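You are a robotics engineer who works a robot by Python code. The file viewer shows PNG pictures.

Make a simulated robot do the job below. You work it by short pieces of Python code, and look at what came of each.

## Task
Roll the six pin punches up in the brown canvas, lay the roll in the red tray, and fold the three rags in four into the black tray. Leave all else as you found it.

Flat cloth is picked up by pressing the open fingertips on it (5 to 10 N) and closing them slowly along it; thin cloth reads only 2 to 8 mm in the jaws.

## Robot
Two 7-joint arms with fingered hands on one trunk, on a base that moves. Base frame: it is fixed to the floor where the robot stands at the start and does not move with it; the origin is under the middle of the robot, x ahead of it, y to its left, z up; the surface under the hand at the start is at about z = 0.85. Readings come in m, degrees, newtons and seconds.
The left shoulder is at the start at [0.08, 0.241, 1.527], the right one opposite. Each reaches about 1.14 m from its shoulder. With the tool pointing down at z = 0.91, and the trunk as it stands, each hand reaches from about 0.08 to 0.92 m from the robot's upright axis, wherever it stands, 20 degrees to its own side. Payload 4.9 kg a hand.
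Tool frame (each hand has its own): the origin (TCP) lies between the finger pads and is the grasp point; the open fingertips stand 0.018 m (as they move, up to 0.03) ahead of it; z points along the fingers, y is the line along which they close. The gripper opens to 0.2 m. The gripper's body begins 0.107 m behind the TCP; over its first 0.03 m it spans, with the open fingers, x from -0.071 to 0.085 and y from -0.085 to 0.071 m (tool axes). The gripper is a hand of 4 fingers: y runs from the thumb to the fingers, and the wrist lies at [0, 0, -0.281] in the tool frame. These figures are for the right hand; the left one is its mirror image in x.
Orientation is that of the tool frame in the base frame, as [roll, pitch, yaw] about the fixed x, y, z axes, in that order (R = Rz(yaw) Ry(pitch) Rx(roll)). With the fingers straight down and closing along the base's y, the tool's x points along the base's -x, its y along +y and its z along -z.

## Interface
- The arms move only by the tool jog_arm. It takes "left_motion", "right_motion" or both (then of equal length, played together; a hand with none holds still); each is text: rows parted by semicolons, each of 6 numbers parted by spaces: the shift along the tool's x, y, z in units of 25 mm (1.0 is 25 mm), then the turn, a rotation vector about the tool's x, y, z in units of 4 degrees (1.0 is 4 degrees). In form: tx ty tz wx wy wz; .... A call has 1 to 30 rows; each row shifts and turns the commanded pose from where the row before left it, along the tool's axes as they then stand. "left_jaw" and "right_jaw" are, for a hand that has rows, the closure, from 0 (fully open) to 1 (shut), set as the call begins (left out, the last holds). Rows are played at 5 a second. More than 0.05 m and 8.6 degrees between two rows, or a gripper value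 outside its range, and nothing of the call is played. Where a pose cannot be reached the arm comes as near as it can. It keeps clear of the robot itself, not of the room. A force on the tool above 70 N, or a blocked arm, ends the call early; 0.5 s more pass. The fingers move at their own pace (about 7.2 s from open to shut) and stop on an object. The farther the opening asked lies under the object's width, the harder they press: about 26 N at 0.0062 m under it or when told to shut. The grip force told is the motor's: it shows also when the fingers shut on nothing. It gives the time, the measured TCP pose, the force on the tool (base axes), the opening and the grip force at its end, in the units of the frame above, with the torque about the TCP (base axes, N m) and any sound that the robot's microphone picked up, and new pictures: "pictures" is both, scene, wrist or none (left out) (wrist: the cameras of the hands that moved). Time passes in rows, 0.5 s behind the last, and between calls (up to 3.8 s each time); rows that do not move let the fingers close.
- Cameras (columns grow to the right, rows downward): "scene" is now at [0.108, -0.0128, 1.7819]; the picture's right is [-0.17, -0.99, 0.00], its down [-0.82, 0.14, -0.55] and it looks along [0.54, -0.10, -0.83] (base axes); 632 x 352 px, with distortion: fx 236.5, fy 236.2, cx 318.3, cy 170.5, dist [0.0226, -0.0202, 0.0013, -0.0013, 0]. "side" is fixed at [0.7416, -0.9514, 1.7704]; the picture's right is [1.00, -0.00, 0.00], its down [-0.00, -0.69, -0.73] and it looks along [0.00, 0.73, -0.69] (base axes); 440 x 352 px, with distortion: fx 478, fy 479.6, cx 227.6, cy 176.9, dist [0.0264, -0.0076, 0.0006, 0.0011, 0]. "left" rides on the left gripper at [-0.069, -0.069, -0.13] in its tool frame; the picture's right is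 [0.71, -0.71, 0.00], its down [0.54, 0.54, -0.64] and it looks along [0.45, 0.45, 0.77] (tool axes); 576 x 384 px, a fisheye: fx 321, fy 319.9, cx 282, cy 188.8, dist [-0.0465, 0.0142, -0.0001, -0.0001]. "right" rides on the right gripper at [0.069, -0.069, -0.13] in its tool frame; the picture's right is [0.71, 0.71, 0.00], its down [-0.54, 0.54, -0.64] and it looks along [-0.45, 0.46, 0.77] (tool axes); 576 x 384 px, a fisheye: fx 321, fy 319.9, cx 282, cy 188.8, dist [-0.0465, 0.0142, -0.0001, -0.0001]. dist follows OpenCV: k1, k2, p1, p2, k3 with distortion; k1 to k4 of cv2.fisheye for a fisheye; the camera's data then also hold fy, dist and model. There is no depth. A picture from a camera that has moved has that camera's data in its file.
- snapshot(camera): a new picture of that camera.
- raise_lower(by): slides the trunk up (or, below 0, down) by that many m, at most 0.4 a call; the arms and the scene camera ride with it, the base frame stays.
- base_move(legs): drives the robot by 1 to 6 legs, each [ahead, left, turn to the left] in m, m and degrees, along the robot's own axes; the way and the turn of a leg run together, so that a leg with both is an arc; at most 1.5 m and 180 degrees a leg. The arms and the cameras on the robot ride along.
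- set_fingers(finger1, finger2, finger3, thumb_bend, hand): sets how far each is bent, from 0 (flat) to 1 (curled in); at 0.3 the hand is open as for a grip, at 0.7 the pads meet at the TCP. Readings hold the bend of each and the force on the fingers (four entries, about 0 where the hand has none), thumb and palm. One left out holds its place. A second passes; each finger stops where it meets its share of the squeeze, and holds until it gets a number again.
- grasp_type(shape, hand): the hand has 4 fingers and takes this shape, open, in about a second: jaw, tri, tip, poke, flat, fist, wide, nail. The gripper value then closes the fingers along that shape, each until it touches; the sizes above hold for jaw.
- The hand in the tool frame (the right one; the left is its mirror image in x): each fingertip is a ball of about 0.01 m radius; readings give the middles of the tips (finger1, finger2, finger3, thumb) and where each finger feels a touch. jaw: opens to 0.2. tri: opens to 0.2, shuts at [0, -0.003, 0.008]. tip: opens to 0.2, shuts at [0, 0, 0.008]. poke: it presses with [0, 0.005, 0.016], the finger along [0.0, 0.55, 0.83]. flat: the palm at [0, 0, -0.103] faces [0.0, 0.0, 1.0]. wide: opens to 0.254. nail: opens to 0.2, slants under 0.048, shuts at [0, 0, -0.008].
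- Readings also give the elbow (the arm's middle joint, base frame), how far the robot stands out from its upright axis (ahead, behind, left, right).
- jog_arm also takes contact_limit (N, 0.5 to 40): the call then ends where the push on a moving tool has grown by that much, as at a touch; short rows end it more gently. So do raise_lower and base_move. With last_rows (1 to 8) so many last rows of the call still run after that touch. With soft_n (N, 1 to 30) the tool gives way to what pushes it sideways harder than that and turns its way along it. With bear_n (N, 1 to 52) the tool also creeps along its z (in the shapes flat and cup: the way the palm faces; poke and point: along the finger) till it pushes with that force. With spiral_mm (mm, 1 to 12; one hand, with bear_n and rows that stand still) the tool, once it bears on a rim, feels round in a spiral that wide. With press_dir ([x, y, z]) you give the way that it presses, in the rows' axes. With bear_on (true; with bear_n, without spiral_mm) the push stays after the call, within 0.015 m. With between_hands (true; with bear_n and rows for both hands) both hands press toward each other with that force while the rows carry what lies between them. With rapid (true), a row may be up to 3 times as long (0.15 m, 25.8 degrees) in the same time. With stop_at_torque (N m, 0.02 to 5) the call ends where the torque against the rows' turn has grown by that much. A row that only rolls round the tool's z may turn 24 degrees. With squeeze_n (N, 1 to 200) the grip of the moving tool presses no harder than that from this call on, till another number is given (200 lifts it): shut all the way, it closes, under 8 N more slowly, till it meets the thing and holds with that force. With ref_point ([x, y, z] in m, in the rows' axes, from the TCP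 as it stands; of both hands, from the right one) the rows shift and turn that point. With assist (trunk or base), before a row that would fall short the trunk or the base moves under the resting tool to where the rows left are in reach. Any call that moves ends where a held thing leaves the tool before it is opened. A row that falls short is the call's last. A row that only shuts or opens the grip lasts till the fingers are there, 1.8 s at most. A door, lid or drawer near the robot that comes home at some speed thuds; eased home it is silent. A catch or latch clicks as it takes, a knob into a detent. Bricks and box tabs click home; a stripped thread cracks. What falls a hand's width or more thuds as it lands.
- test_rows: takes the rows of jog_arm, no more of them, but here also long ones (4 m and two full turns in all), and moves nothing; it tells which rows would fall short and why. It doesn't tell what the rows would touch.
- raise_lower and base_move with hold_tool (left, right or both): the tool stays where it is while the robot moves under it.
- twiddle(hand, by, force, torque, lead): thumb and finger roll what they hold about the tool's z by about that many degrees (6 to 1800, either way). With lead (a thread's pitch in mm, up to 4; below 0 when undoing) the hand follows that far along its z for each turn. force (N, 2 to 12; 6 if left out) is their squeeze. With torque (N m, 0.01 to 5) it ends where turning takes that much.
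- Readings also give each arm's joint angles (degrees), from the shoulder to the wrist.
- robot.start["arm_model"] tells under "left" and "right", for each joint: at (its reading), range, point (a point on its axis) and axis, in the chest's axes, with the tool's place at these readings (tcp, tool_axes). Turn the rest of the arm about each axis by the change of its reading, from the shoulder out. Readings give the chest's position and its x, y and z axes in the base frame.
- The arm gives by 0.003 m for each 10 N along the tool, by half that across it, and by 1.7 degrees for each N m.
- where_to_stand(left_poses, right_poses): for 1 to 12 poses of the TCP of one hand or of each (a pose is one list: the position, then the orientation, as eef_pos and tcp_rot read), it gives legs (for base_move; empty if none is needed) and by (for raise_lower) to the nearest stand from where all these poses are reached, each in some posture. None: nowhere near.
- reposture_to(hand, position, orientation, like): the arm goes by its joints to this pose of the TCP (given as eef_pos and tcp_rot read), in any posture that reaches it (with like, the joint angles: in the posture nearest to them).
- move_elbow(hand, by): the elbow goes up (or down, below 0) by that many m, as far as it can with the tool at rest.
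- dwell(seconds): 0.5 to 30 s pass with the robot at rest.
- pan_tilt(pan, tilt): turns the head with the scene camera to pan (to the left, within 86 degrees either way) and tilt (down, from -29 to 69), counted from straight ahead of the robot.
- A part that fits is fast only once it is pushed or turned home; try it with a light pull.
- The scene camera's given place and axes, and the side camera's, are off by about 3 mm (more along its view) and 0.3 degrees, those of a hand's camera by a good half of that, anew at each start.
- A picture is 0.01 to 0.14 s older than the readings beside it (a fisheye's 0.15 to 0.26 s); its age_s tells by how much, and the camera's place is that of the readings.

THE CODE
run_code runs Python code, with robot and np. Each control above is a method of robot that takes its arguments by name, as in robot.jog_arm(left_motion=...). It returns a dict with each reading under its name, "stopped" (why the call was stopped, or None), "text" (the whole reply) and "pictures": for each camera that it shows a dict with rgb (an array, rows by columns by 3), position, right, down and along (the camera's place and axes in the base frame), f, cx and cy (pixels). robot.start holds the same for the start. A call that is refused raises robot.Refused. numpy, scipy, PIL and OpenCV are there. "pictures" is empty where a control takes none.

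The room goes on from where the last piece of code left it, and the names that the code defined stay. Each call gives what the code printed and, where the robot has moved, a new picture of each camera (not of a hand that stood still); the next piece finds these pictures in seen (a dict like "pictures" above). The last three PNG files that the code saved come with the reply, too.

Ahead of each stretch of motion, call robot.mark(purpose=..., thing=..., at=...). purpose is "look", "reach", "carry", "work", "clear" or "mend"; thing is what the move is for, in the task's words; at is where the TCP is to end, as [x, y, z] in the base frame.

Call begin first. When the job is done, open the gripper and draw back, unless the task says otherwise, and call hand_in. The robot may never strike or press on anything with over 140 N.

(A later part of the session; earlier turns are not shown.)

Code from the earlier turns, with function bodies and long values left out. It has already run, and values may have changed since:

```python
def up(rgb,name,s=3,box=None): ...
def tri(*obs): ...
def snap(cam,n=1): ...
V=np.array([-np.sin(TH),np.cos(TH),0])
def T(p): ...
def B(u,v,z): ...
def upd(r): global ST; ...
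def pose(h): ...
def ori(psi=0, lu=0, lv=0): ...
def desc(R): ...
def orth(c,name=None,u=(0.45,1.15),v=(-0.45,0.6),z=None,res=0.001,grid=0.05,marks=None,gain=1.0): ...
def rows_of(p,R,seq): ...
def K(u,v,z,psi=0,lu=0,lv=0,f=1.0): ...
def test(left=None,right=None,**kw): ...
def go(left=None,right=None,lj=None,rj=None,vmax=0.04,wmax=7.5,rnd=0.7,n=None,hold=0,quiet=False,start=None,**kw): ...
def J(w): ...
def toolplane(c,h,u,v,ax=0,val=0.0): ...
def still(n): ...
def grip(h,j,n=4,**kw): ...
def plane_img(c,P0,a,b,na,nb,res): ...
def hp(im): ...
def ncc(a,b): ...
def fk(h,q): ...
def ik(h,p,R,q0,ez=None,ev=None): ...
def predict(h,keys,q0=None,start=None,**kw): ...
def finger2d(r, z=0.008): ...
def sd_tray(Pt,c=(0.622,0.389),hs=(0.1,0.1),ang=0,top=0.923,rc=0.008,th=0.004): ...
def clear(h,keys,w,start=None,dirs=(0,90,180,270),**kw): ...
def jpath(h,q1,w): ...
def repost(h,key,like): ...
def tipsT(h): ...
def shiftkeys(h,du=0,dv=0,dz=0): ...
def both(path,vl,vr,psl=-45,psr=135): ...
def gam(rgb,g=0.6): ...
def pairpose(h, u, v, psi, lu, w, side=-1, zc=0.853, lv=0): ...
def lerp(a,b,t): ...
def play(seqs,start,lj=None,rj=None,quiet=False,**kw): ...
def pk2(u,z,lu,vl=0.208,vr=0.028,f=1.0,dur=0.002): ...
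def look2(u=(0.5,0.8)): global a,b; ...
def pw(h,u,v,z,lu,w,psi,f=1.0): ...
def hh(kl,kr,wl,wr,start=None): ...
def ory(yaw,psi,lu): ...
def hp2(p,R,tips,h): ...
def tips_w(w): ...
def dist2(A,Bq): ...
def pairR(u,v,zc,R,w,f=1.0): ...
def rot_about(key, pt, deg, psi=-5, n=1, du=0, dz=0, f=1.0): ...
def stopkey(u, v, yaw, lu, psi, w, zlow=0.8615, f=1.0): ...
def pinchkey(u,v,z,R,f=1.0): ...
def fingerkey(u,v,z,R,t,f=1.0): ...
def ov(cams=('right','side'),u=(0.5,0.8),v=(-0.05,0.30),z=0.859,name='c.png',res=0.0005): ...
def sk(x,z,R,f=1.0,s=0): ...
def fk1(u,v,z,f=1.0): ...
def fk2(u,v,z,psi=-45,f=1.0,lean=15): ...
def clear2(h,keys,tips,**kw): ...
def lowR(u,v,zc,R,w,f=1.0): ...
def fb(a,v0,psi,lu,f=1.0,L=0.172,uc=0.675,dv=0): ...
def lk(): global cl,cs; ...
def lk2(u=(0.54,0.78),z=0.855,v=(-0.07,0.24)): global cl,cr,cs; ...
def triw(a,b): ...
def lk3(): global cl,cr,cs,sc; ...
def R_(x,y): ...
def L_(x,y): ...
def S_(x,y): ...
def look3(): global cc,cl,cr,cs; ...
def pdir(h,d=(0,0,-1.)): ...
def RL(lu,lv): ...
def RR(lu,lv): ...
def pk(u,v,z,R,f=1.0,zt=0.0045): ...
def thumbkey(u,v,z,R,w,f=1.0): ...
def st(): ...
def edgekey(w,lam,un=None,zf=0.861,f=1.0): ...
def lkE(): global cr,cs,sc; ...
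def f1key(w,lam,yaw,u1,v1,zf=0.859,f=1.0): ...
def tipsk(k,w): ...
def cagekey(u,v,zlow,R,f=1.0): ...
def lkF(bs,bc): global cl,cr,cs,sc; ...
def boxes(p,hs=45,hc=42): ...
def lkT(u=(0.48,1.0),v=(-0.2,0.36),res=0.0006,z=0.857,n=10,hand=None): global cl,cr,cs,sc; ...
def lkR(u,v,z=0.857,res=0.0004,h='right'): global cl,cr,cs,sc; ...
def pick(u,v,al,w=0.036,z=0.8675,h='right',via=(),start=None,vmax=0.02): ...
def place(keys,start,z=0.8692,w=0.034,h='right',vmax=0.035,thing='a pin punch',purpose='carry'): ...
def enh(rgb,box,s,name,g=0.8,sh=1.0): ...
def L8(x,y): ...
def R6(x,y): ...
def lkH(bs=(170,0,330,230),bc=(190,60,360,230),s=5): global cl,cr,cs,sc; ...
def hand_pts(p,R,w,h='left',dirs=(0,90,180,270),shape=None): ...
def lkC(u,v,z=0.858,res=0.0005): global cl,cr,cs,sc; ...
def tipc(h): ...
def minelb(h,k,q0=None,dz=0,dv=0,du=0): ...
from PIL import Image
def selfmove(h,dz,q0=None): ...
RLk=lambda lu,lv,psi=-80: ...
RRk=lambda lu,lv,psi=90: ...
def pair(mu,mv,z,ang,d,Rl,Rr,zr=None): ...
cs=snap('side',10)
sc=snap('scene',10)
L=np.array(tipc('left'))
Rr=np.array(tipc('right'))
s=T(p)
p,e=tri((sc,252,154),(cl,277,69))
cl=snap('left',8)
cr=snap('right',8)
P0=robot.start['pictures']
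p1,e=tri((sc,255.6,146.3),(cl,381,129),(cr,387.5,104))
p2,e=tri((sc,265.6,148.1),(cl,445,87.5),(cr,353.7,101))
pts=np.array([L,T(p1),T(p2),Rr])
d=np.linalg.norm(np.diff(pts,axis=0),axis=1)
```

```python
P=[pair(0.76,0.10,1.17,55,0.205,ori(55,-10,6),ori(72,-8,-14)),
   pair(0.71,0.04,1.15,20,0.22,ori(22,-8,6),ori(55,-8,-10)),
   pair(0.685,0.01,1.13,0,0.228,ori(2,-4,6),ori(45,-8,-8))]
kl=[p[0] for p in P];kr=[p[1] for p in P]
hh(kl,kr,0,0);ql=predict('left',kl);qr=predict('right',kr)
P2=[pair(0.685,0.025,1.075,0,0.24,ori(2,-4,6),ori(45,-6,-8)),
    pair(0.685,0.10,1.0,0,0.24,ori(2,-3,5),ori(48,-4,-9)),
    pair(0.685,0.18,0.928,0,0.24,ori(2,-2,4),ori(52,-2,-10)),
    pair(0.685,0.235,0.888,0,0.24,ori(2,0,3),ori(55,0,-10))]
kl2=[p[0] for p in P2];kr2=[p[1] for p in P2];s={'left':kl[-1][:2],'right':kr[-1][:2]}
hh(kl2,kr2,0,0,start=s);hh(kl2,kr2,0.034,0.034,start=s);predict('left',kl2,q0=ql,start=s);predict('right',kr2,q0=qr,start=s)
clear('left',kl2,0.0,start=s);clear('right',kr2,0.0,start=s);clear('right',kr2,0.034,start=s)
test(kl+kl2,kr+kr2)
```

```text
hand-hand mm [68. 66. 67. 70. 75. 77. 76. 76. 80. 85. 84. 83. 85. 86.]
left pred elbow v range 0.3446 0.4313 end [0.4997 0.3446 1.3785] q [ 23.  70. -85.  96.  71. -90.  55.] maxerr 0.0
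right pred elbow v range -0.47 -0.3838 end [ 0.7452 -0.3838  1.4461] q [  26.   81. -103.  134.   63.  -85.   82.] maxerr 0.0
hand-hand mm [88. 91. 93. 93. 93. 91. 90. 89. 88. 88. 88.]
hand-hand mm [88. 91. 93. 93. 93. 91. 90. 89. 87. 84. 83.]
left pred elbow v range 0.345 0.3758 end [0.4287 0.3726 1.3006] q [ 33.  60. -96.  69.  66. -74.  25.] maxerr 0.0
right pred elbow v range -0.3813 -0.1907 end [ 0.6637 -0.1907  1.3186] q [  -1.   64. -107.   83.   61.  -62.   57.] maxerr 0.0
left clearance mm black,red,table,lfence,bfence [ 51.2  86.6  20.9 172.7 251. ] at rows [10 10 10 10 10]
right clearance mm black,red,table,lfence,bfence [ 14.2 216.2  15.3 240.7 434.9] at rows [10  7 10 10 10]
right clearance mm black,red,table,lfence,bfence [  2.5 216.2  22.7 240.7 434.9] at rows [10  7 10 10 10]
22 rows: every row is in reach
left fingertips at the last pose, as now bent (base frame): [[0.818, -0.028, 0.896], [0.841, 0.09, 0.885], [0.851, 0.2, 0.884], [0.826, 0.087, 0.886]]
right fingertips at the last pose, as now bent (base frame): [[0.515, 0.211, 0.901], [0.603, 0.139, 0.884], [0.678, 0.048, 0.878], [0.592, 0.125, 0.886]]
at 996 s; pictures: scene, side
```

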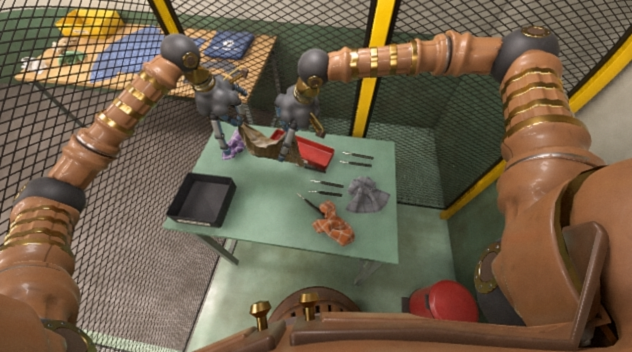

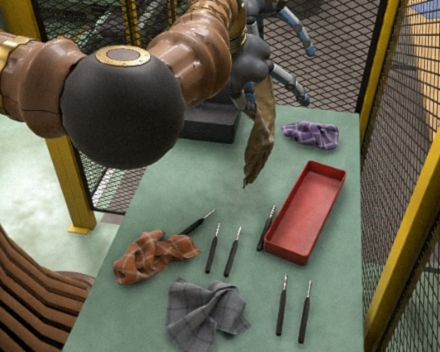

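```python
robot.mark(purpose='mend',thing='the brown canvas',at=[float(x) for x in kl[-1][0]])
go(kl,kr,vmax=0.022,hold=3)
cs=snap('side',10);sc=snap('scene',10);cl=snap('left',3);cr=snap('right',3)
enh(cs['rgb'],(110,60,300,250),5,'b.png');enh(sc['rgb'],(230,110,360,230),8,'c.png')
up(np.hstack([gam(cl['rgb'],0.75),gam(cr['rgb'],0.75)]),'a.png',1.6)
```

```text
t 1000.4 stopped None
left uvz [0.7983 0.0096 1.1384] psi,lu,lv [ 2.1 -4.1  6. ] F [-0.5, -2.4, 0.3] w 0.0 grip 25.9 ff [0.0, 0.0, 0.1, 0.1, 0.1, 0.1] 
    elbow [0.498  0.3466 1.381 ] q [23.5, 70.3, -85.0, 97.7, 70.9, -89.9, 56.1]
right uvz [0.5691 0.0094 1.1376] psi,lu,lv [45.2 -7.7 -8. ] F [1.2, 0.8, -1.5] w 0.0 grip 26.5 ff [0.0, 0.1, 0.0, 0.1, 0.0, 0.1] 
    elbow [ 0.7462 -0.3817  1.45  ] q [25.9, 81.1, -103.4, 134.2, 62.9, -85.3, 83.4]
    err left [-0.0002 -0.0013  0.0005] 0.15 rows 18
    err right [-0.0008  0.0005 -0.0002] 0.35 rows 18
    ["left joints allow a turn about the tool's z of: [230.0, -130.0]", "right joints allow a turn about the tool's z of: [110.0, -270.0]", 'stops so far: 1']
at 1001 s; pictures: scene, right, left, side, b.png, c.png, a.png
```

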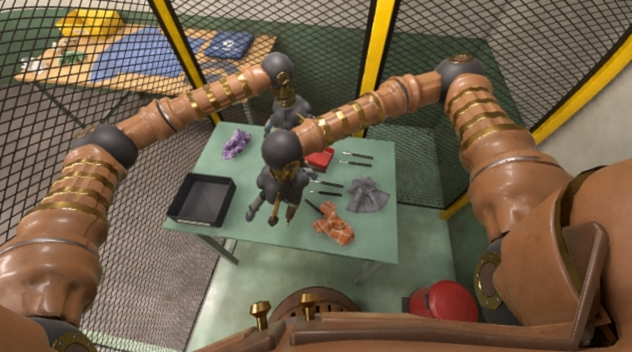

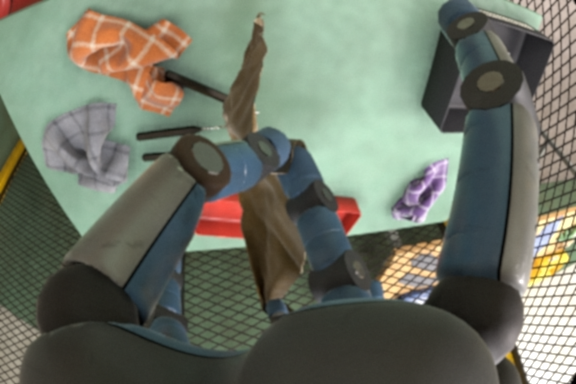

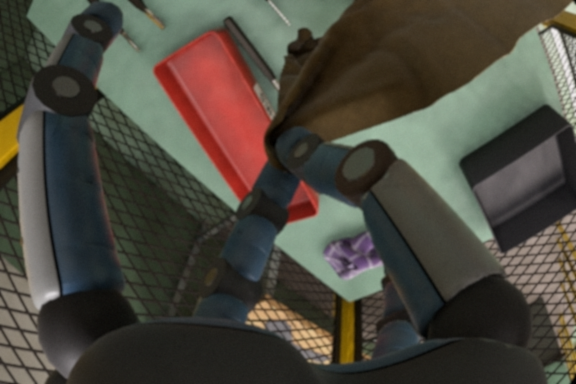

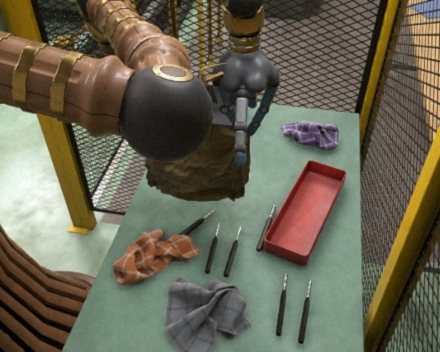

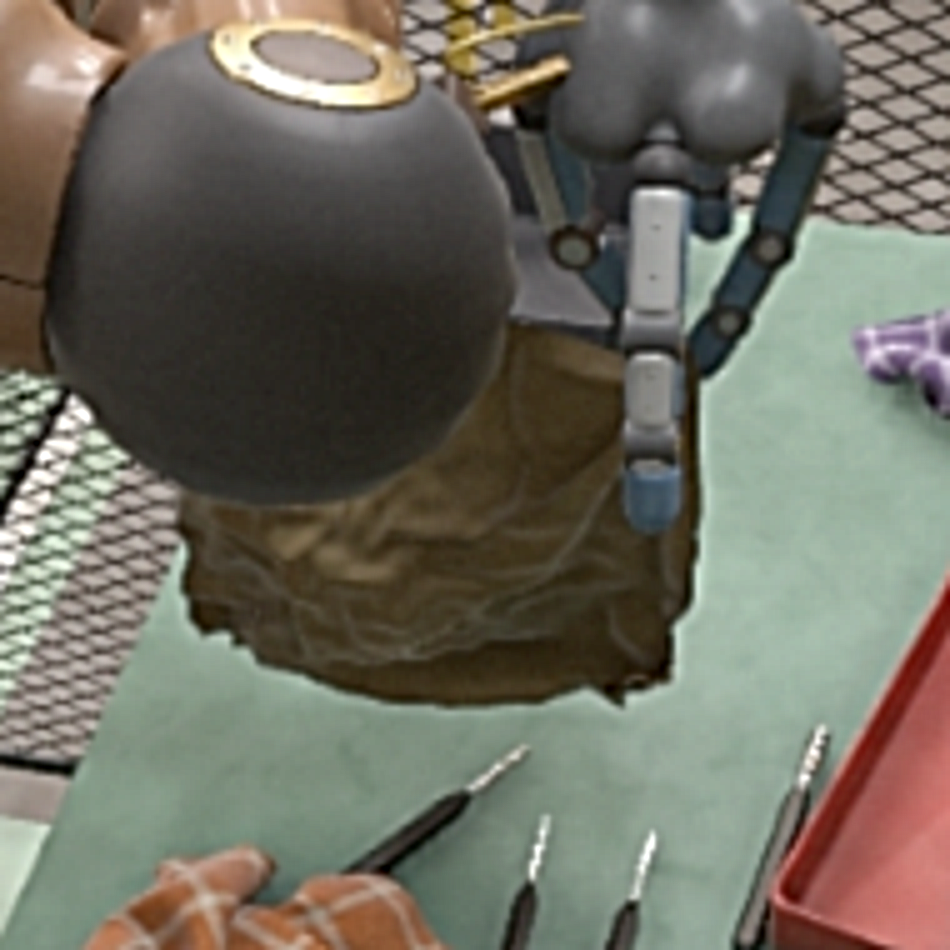

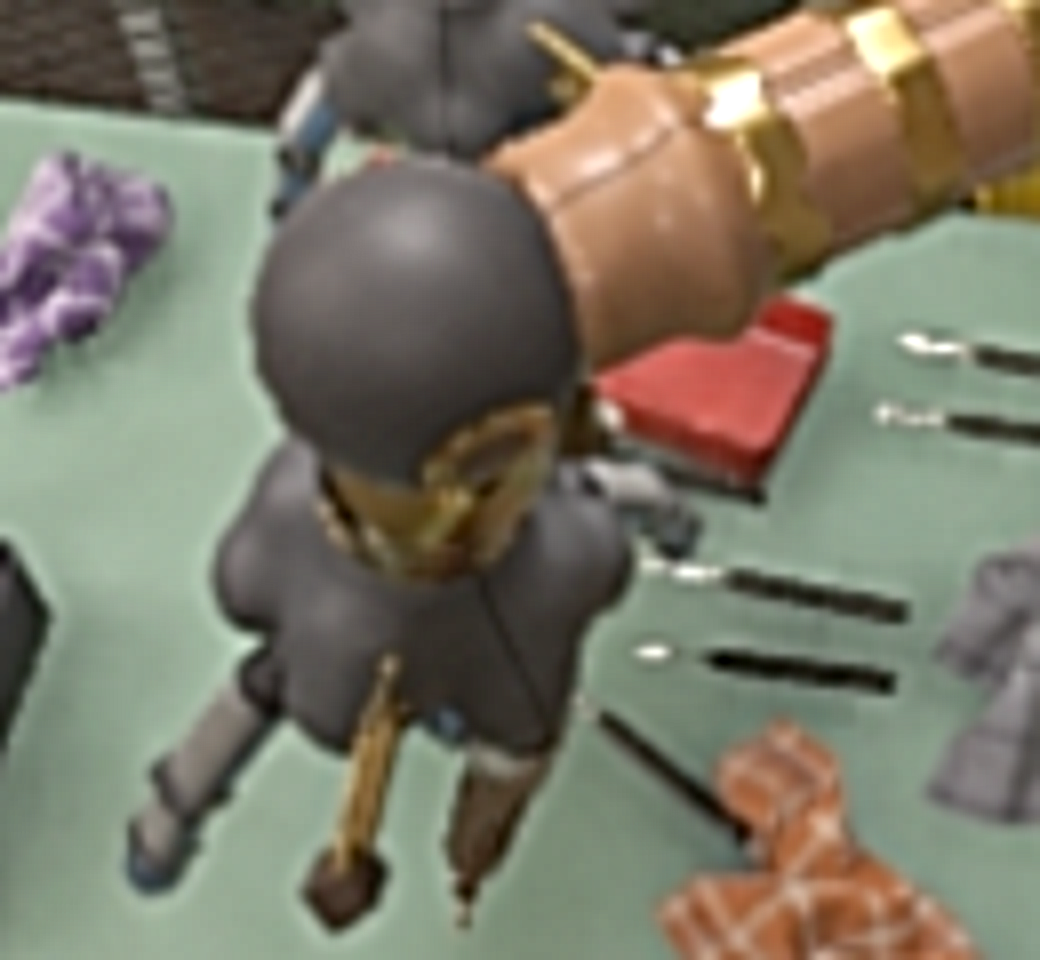

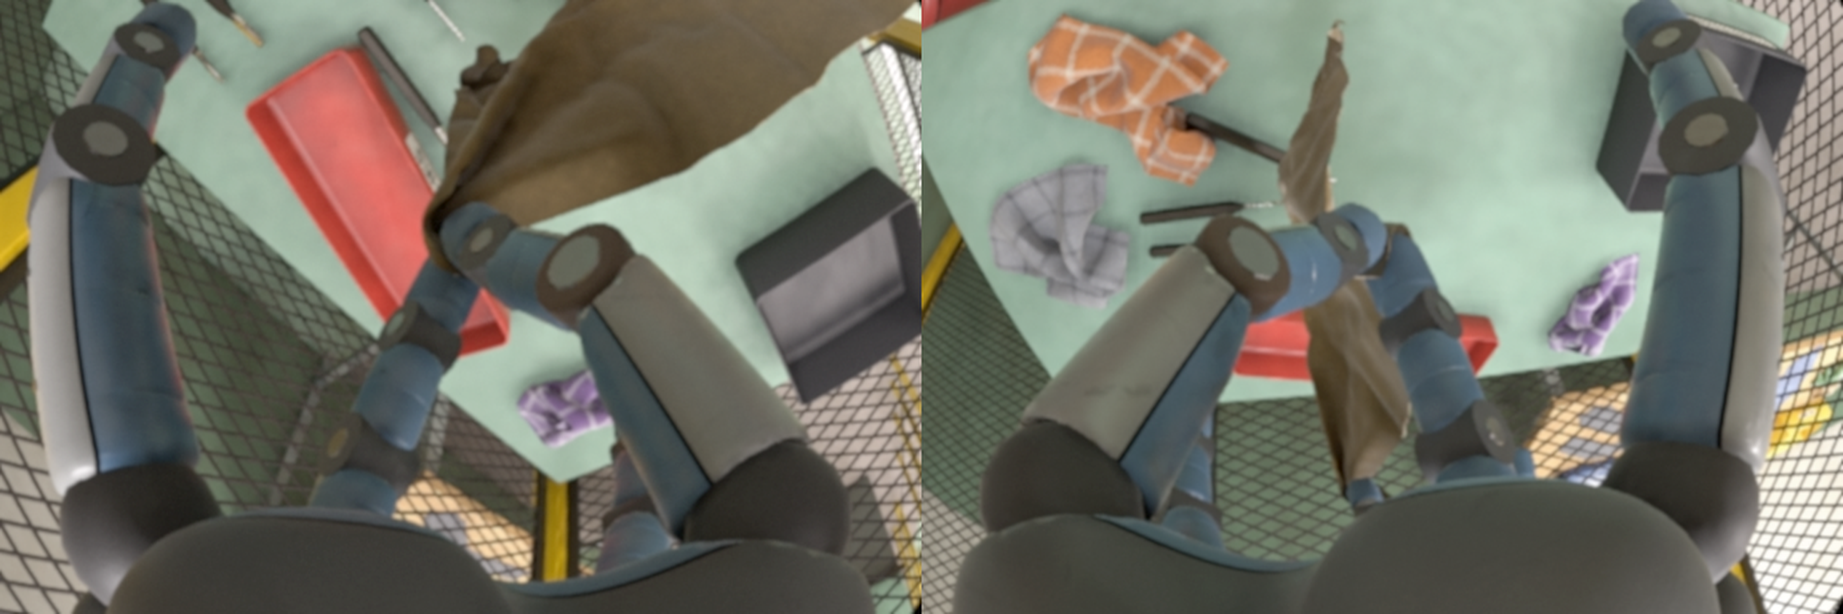

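```python
P2=[pair(0.685,0.022,1.075,0,0.240,ori(2,-4,6),ori(45,-6,-8)),
    pair(0.687,0.10,1.0,0,0.243,ori(2,-3,5),ori(48,-4,-9)),
    pair(0.689,0.18,0.928,0,0.243,ori(2,-2,4),ori(54,-2,-11)),
    pair(0.69,0.233,0.887,0,0.243,ori(2,0,3),ori(60,0,-13))]
kl2=[p[0] for p in P2];kr2=[p[1] for p in P2]
clear('right',kr2,0.034)
robot.mark(purpose='mend',thing='the brown canvas',at=[float(x) for x in kl2[-1][0]])
go(kl2,kr2,vmax=0.018,hold=2)
lkT(u=(0.48,0.92),v=(-0.12,0.34))
```

```text
right clearance mm black,red,table,lfence,bfence [  4.2 211.9  20.2 255.1 424.6] at rows [10  8 10 10 10]
t 1006.1 stopped None
left uvz [0.8119 0.2334 0.8936] psi,lu,lv [ 1.9 -0.2  3.3] F [0.1, -1.4, -0.2] w 0.0 grip 26.2 ff [0.0, 0.0, 0.0, 0.0, 0.1, 0.0] 
    elbow [0.4298 0.3698 1.301 ] q [32.9, 59.9, -95.4, 69.5, 65.7, -73.7, 24.8]
right uvz [0.5699 0.2304 0.894 ] psi,lu,lv [ 59.9  -0.1 -12.7] F [1.9, 1.4, -0.4] w 0.0 grip 26.4 ff [0.1, 0.1, 0.0, 0.1, 0.0, 0.1] 
    elbow [ 0.6715 -0.2052  1.323 ] q [0.7, 64.4, -109.1, 85.7, 58.4, -59.2, 54.3]
    err left [ 0.0004  0.     -0.0014] 0.38 rows 23
    err right [ 0.0014 -0.0008 -0.0008] 0.35 rows 23
    ["left joints allow a turn about the tool's z of: [200.0, -160.0]", "right joints allow a turn about the tool's z of: [150.0, -240.0]", 'stops so far: 1']
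at 1006 s; pictures: scene, right, left, side, c.png, a.png
```

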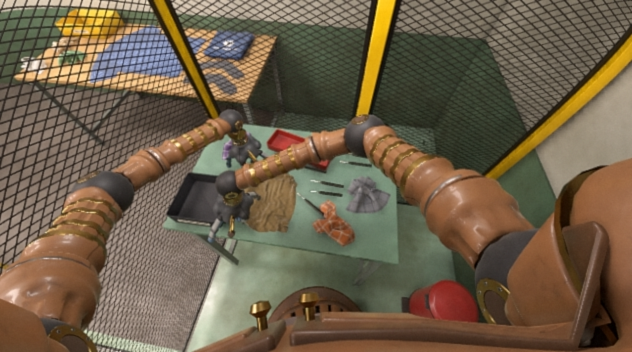

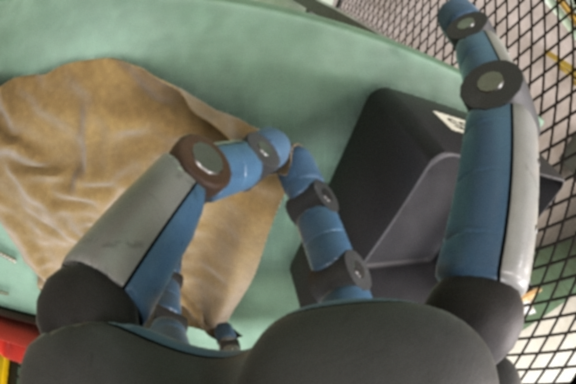

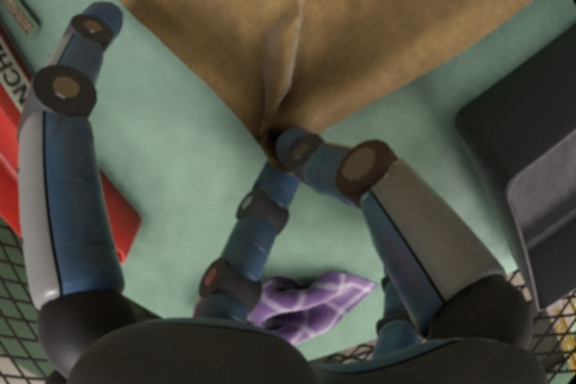

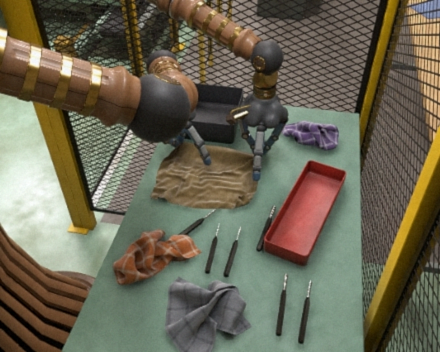

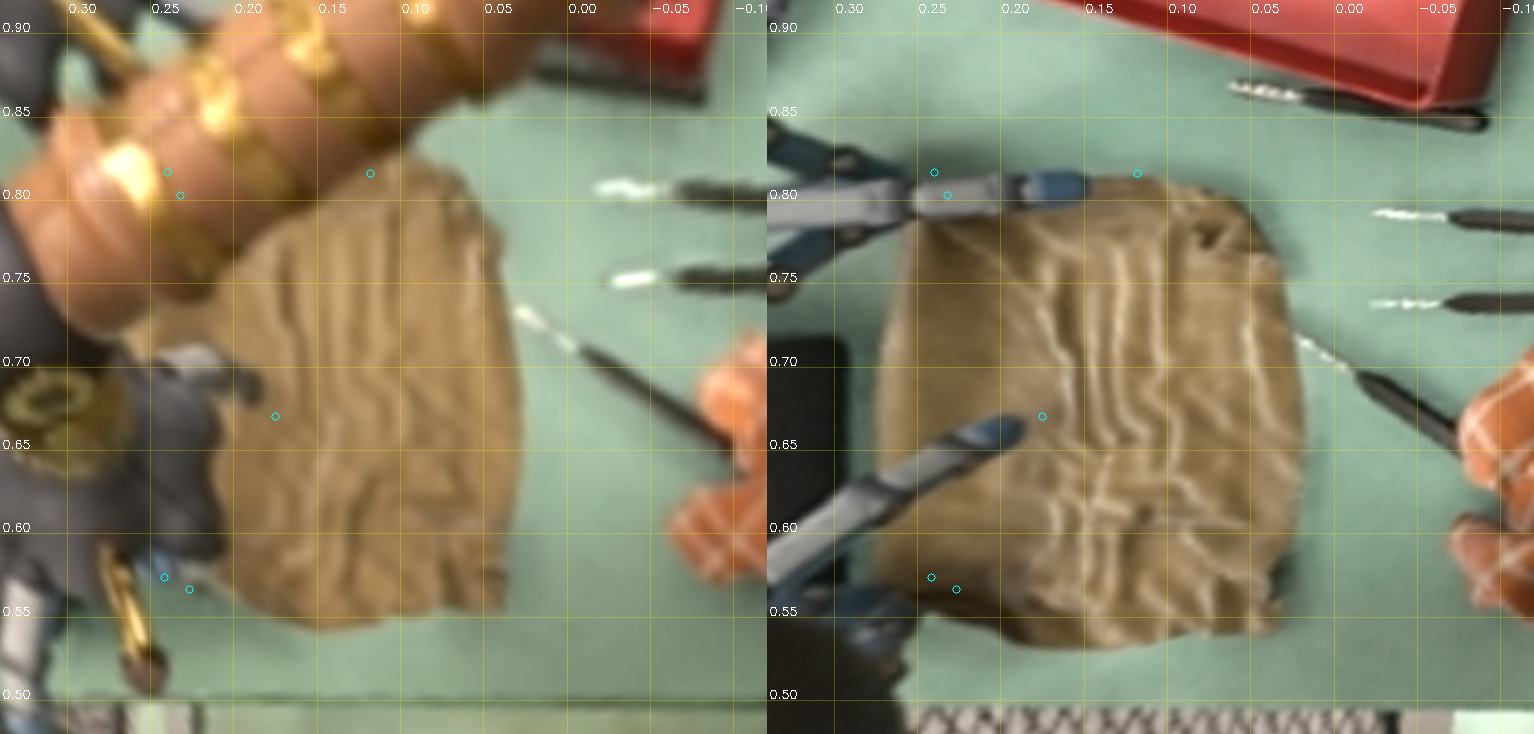

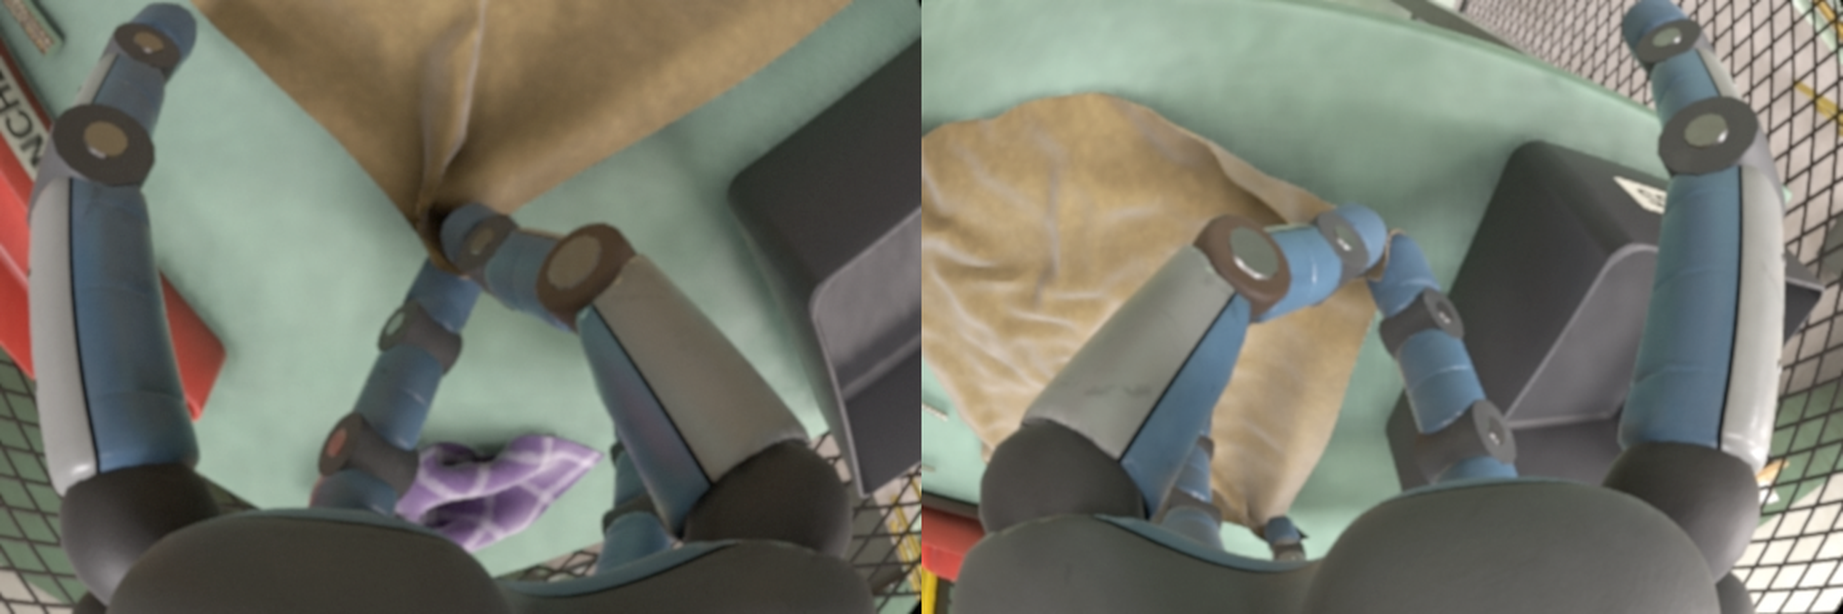

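```python
robot.mark(purpose='clear',thing='the brown canvas',at=[float(x) for x in B(0.84,0.30,1.03)])
kl=[pinchkey(0.820,0.243,0.872,ori(2,0,2))];kr=[pinchkey(0.565,0.233,0.882,ori(62,0,-14))]
clear('right',kr,0.026);clear('left',kl,0.0)
go(kl,kr,vmax=0.012,quiet=True)
grip(['left','right'],J(0.026),4)
kl=[K(0.825,0.25,0.93,2,0,2),K(0.85,0.32,1.03,-20,-5,0)];kr=[K(0.565,0.222,0.935,64,0,-14),K(0.65,0.15,0.955,85,0,-4),K(0.69,0.137,0.93,90,0,0)]
hh(kl,kr,0.026,0.026);clear('right',kr,0.026);predict('left',kl)
go(kl,kr,vmax=0.025,hold=1)
lkT(u=(0.48,0.92),v=(-0.12,0.34))
```

```text
right clearance mm black,red,table,lfence,bfence [  6.4 215.3  15.6 256.7 423.9] at rows [2 0 2 0 0]
left clearance mm black,red,table,lfence,bfence [ 51.4  70.1   6.9 164.9 236. ] at rows [2 2 2 2 2]
t 1009.1 stopped None
left uvz [0.8201 0.2434 0.8801] psi,lu,lv [2.  0.2 2.1] F [0.6, -1.2, 1.0] w 0.0261 grip 0.1 ff [0.1, 0.0, 0.0, 0.0, 0.0, 0.1] 
    elbow [0.4388 0.3593 1.299 ] q [30.7, 59.6, -95.0, 65.0, 65.5, -72.9, 22.9]
right uvz [0.5653 0.231  0.8901] psi,lu,lv [ 61.9   0.1 -14.1] F [1.4, 0.0, -0.5] w 0.0261 grip 0.0 ff [0.1, 0.0, 0.0, 0.0, 0.0, 0.0] 
    elbow [ 0.6712 -0.2094  1.319 ] q [1.3, 63.8, -109.7, 86.3, 57.1, -57.7, 53.2]
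   tips [[-0.1448, 0.0004, -0.0128], [0.0008, 0.0234, 0.0071], [0.1454, -0.0001, -0.0131], [-0.0008, -0.0227, 0.0081]]
   tips [[0.1441, 0.0002, -0.0109], [-0.0001, 0.0232, 0.0082], [-0.1439, 0.0001, -0.0122], [0.0, -0.0231, 0.0089]]
hand-hand mm [87. 89. 81. 57. 31. 25. 32. 37.]
right clearance mm black,red,table,lfence,bfence [ 11.4  88.2  28.  264.  283.5] at rows [0 7 0 0 7]
left pred elbow v range 0.3609 0.4221 end [0.4293 0.4221 1.3779] q [ 37.  71. -93.  73.  70. -78.   0.] maxerr 0.0
t 1011.7 stopped None
left uvz [0.8502 0.3193 1.0302] psi,lu,lv [-19.9  -5.   -0. ] F [0.1, -1.6, -0.8] w 0.0261 grip 0.1 ff [0.0, 0.0, 0.0, 0.0, 0.0, 0.0] 
    elbow [0.4239 0.4246 1.38  ] q [38.1, 70.8, -92.8, 75.4, 69.9, -77.8, 1.5]
right uvz [0.6897 0.1369 0.9302] psi,lu,lv [89.8 -0.  -0.2] F [-0.2, 0.8, -1.1] w 0.0261 grip 0.1 ff [0.0, 0.0, 0.0, 0.0, 0.0, 0.1] 
    elbow [ 0.7146 -0.2411  1.393 ] q [6.8, 74.4, -113.3, 83.4, 75.5, -65.5, 11.3]
    err left [ 0.0002 -0.0007  0.0002] 0.13 rows 11
    err right [-0.0003 -0.0001  0.0002] 0.28 rows 11
    ["left joints allow a turn about the tool's z of: [170.0, -180.0]", "right joints allow a turn about the tool's z of: [190.0, -180.0]", 'stops so far: 1']
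at 1012 s; pictures: scene, right, left, side, c.png, a.png
```

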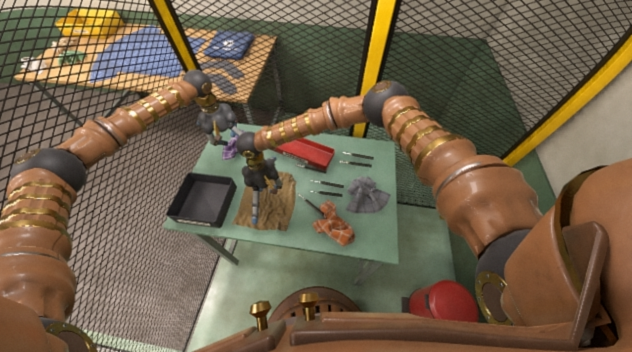

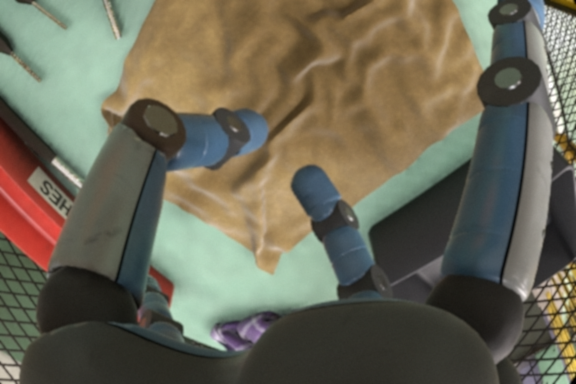

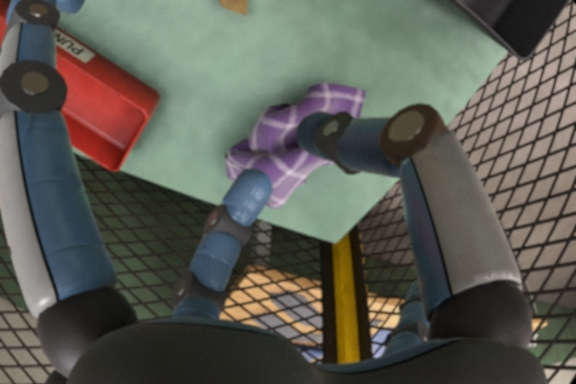

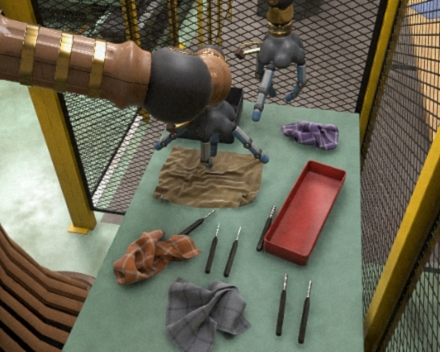

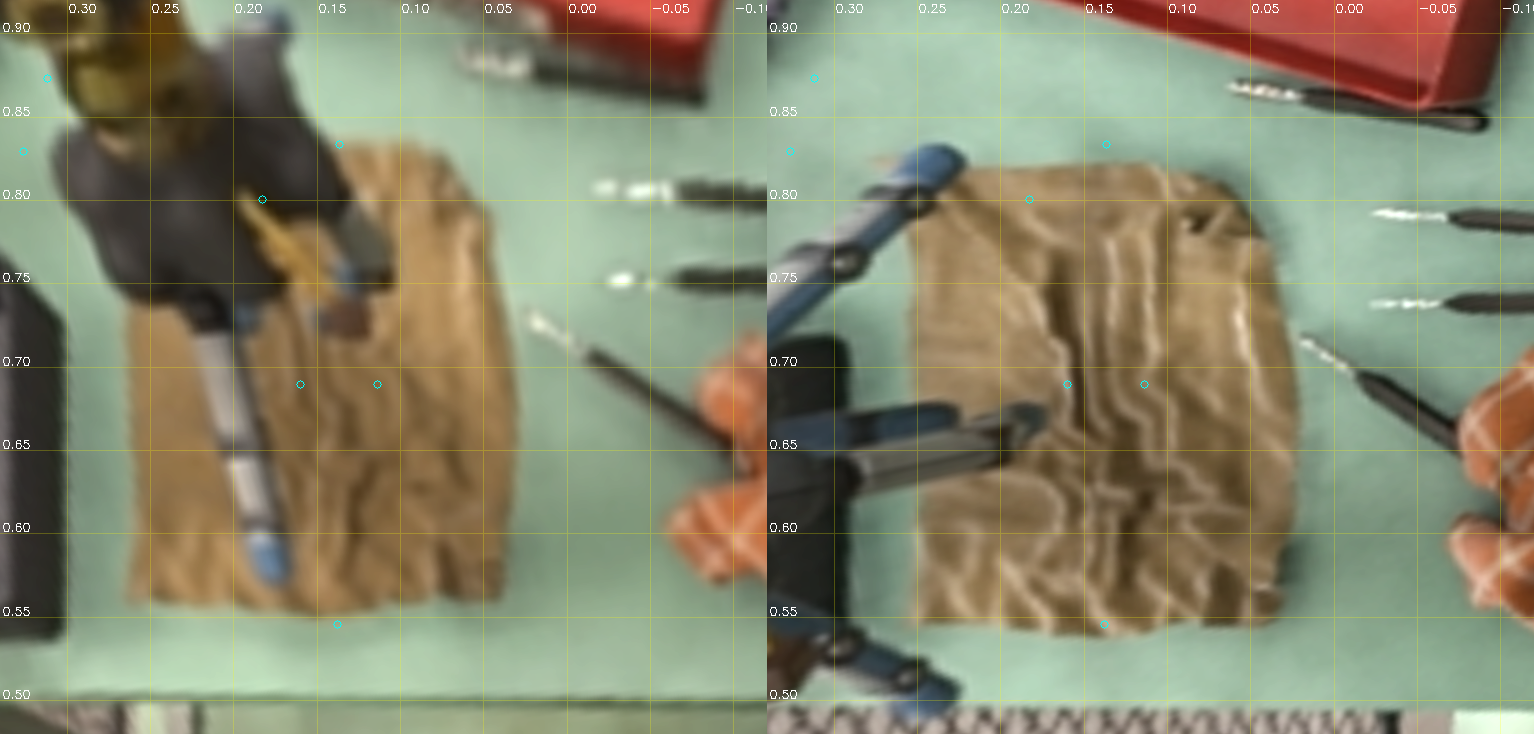

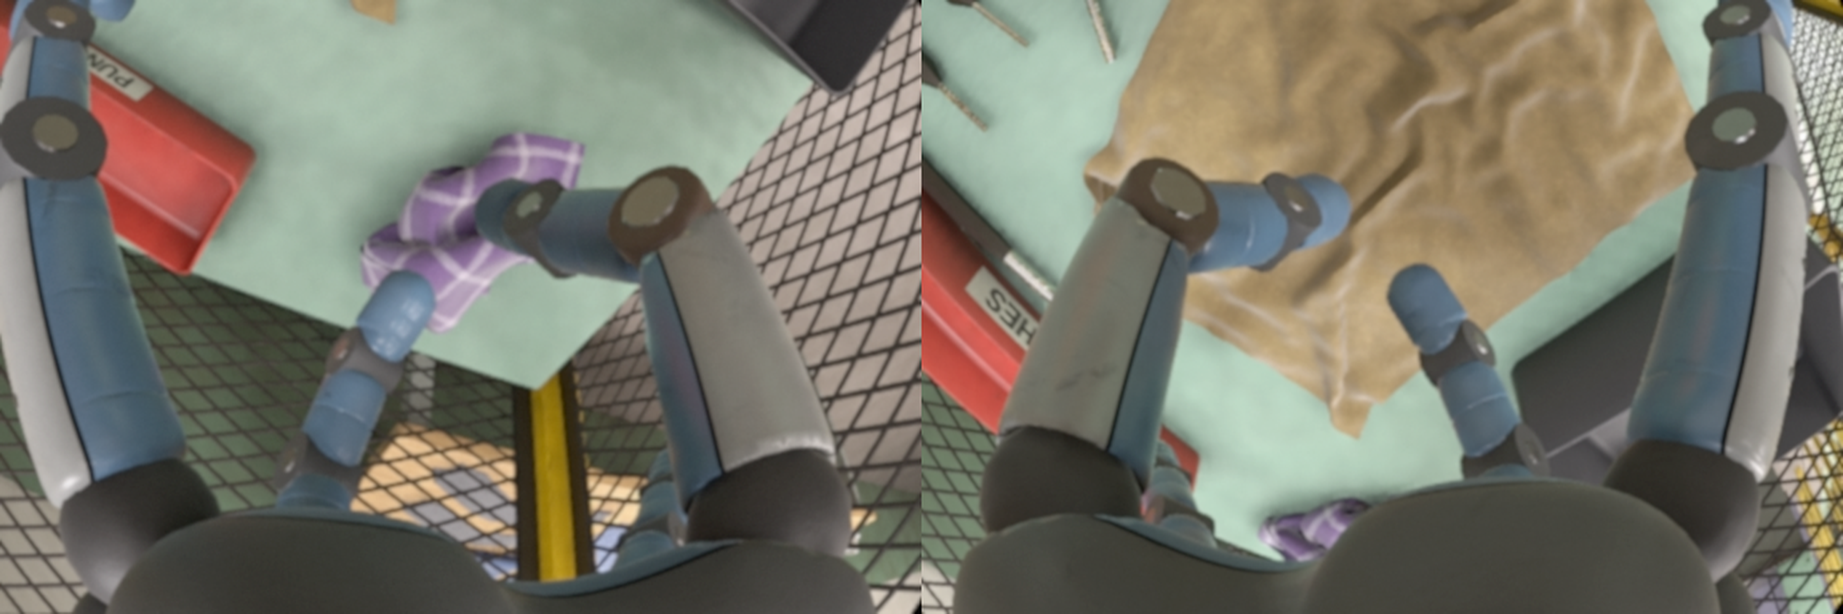

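```python
robot.mark(purpose='work',thing='the brown canvas',at=[float(x) for x in B(0.705,0.137,0.871)])
ks=pinchkey(0.705,0.137,0.8635,ori(90,0,0),0.5)
go(right=[K(0.705,0.137,0.895,90),ks],rj=J(0.07),vmax=0.012,hold=2)
grip('right',J(0.125),10,bear_n=4,press_dir=pdir('right'))
lkT(u=(0.48,0.92),v=(-0.12,0.34))
```

```text
t 1013.9 stopped None
right uvz [0.7053 0.1368 0.8715] psi,lu,lv [90.3 -0.3  0.1] F [0.2, 2.9, 0.1] w 0.0696 grip 0.0 ff [0.0, 0.0, 0.1, 0.1, 0.0, 0.0] 
    elbow [ 0.6988 -0.2267  1.362 ] q [4.4, 70.3, -115.3, 74.7, 75.0, -61.5, 6.5]
    err right [ 0.0003 -0.0002  0.    ] 0.44 rows 11
    ["right joints allow a turn about the tool's z of: [190.0, -170.0]", 'stops so far: 1']
t 1017.2 stopped None
right uvz [0.705  0.1374 0.8693] psi,lu,lv [90.3 -0.3 -0.4] F [-0.1, 0.7, 3.7] w 0.1366 grip 0.1 ff [0.0, 0.0, 0.0, 0.0, 0.0, 0.0] 
    elbow [ 0.698  -0.2279  1.359 ] q [4.6, 70.0, -115.2, 74.6, 74.5, -61.1, 6.4]
   tips [[0.1456, 0.0003, -0.0128], [0.0, 0.0797, 0.0086], [-0.1446, 0.0001, -0.0118], [0.0, -0.0749, 0.0085]]
at 1017 s; pictures: scene, right, side, c.png, a.png
```

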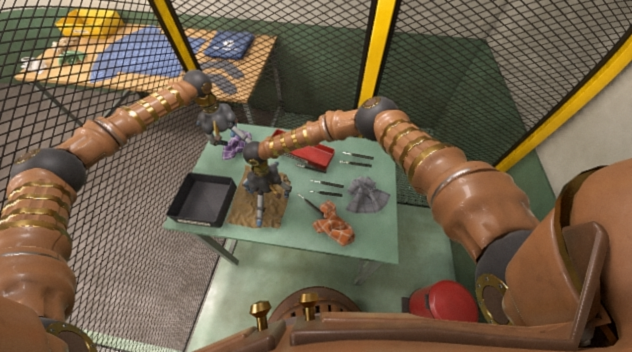

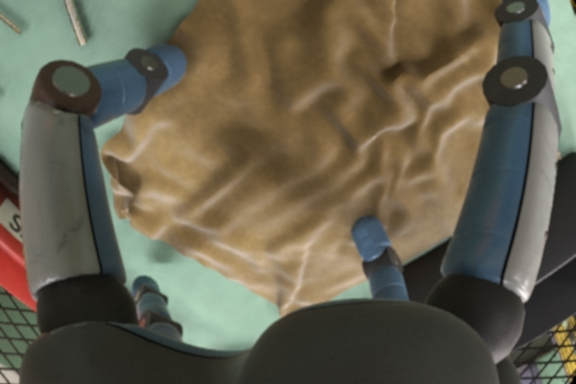

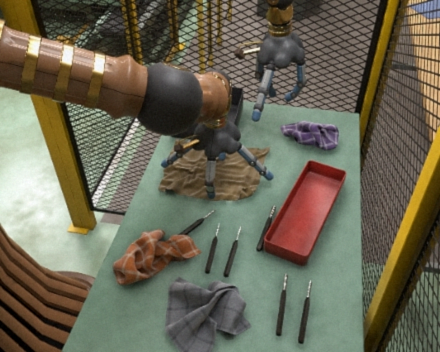

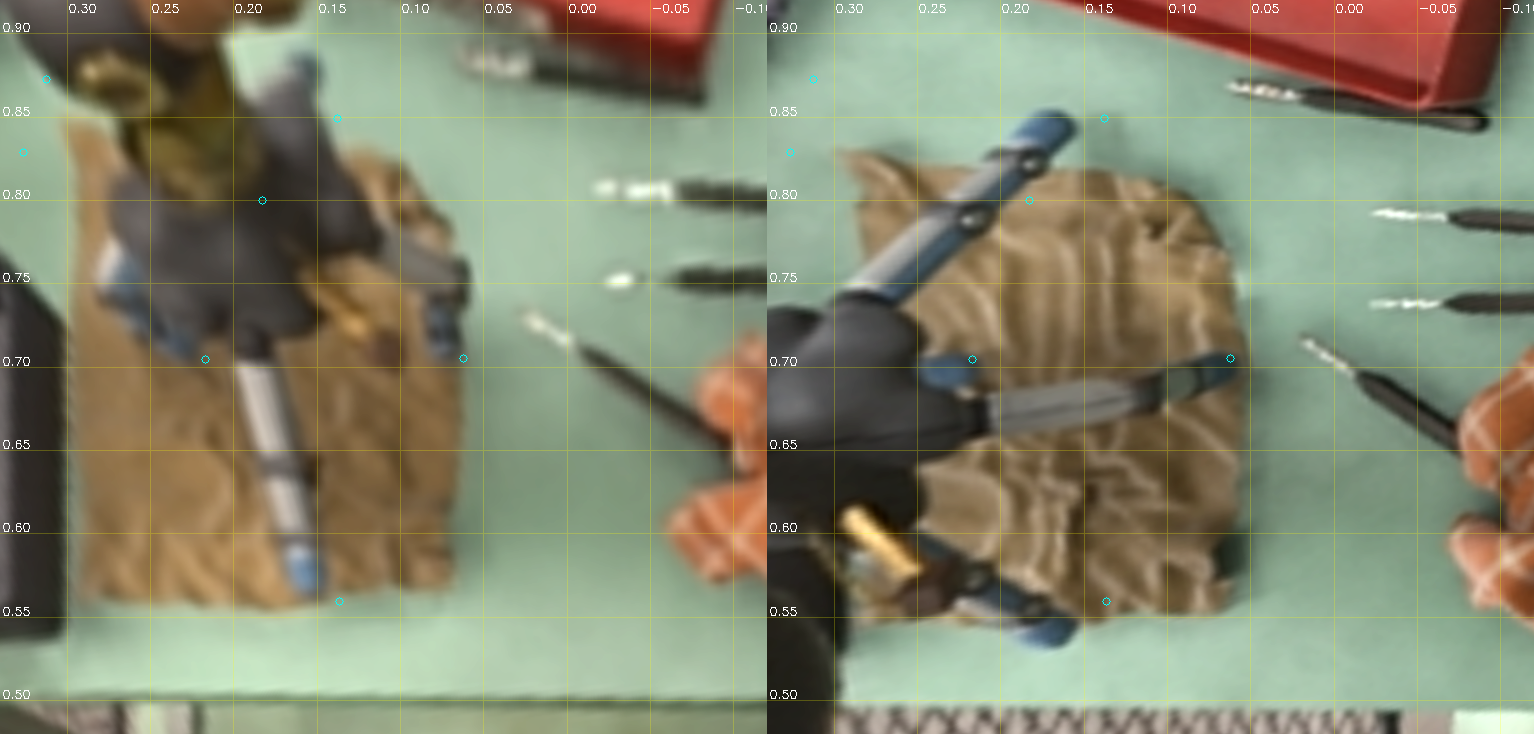

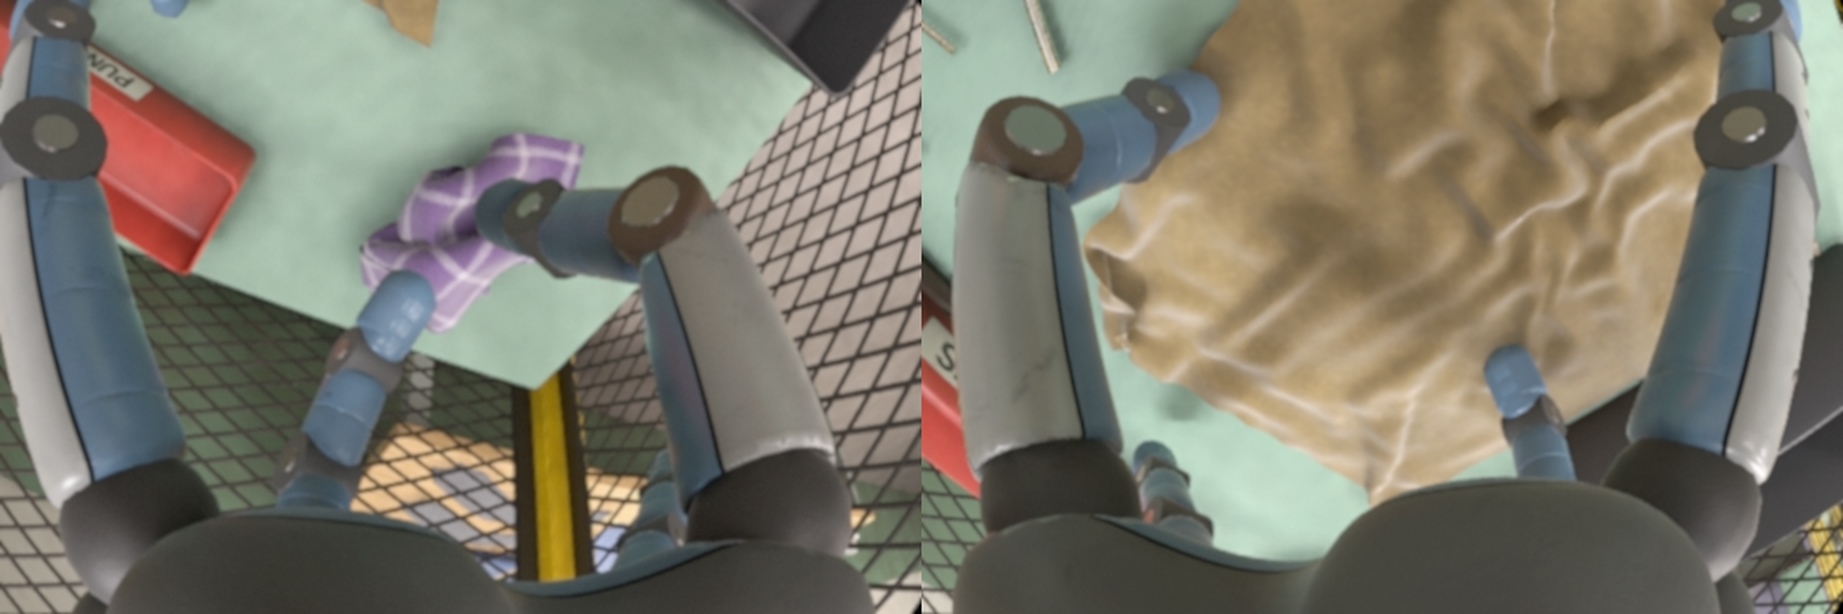

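```python
p,R=pose('right')
go(right=[(p-V*0.036,R,1.0)],vmax=0.006,bear_n=4,press_dir=pdir('right'))
kr=[K(0.705,0.10,0.92,90),K(0.70,0.02,0.99,97)]
robot.mark(purpose='reach',thing='a pin punch',at=[float(x) for x in B(0.684,-0.042,0.868)])
go(right=kr,vmax=0.025,hold=0)
upd(robot.grasp_type(shape='jaw',hand='right'))
lkT(u=(0.48,1.0),v=(-0.35,0.34),res=0.0007)
```

```text
t 1019.3 stopped None
right uvz [0.7057 0.1022 0.8693] psi,lu,lv [90.3 -0.4 -0.4] F [2.8, 0.8, 4.7] w 0.1251 grip 0.2 ff [0.0, 0.0, 0.0, 0.0, 0.0, 0.0] 
    elbow [ 0.7082 -0.2616  1.36  ] q [9.4, 70.3, -116.8, 80.1, 72.0, -61.2, 7.9]
    err right [0.0007 0.0009 0.    ] 0.1 rows 8
    ["right joints allow a turn about the tool's z of: [190.0, -180.0]", 'stops so far: 1']
t 1021.3 stopped None
right uvz [0.6994 0.0195 0.9893] psi,lu,lv [97.1  0.1  0.2] F [-0.4, 2.2, -0.2] w 0.1251 grip 0.1 ff [0.0, 0.0, 0.1, 0.0, 0.0, 0.1] 
    elbow [ 0.7451 -0.3585  1.442 ] q [22.5, 81.0, -115.8, 103.1, 74.2, -67.6, 6.7]
    err right [-0.0006 -0.0005 -0.0007] 0.25 rows 8
    ["right joints allow a turn about the tool's z of: [200.0, -180.0]", 'stops so far: 1']
at 1022 s; pictures: scene, right, side, c.png, a.png
```

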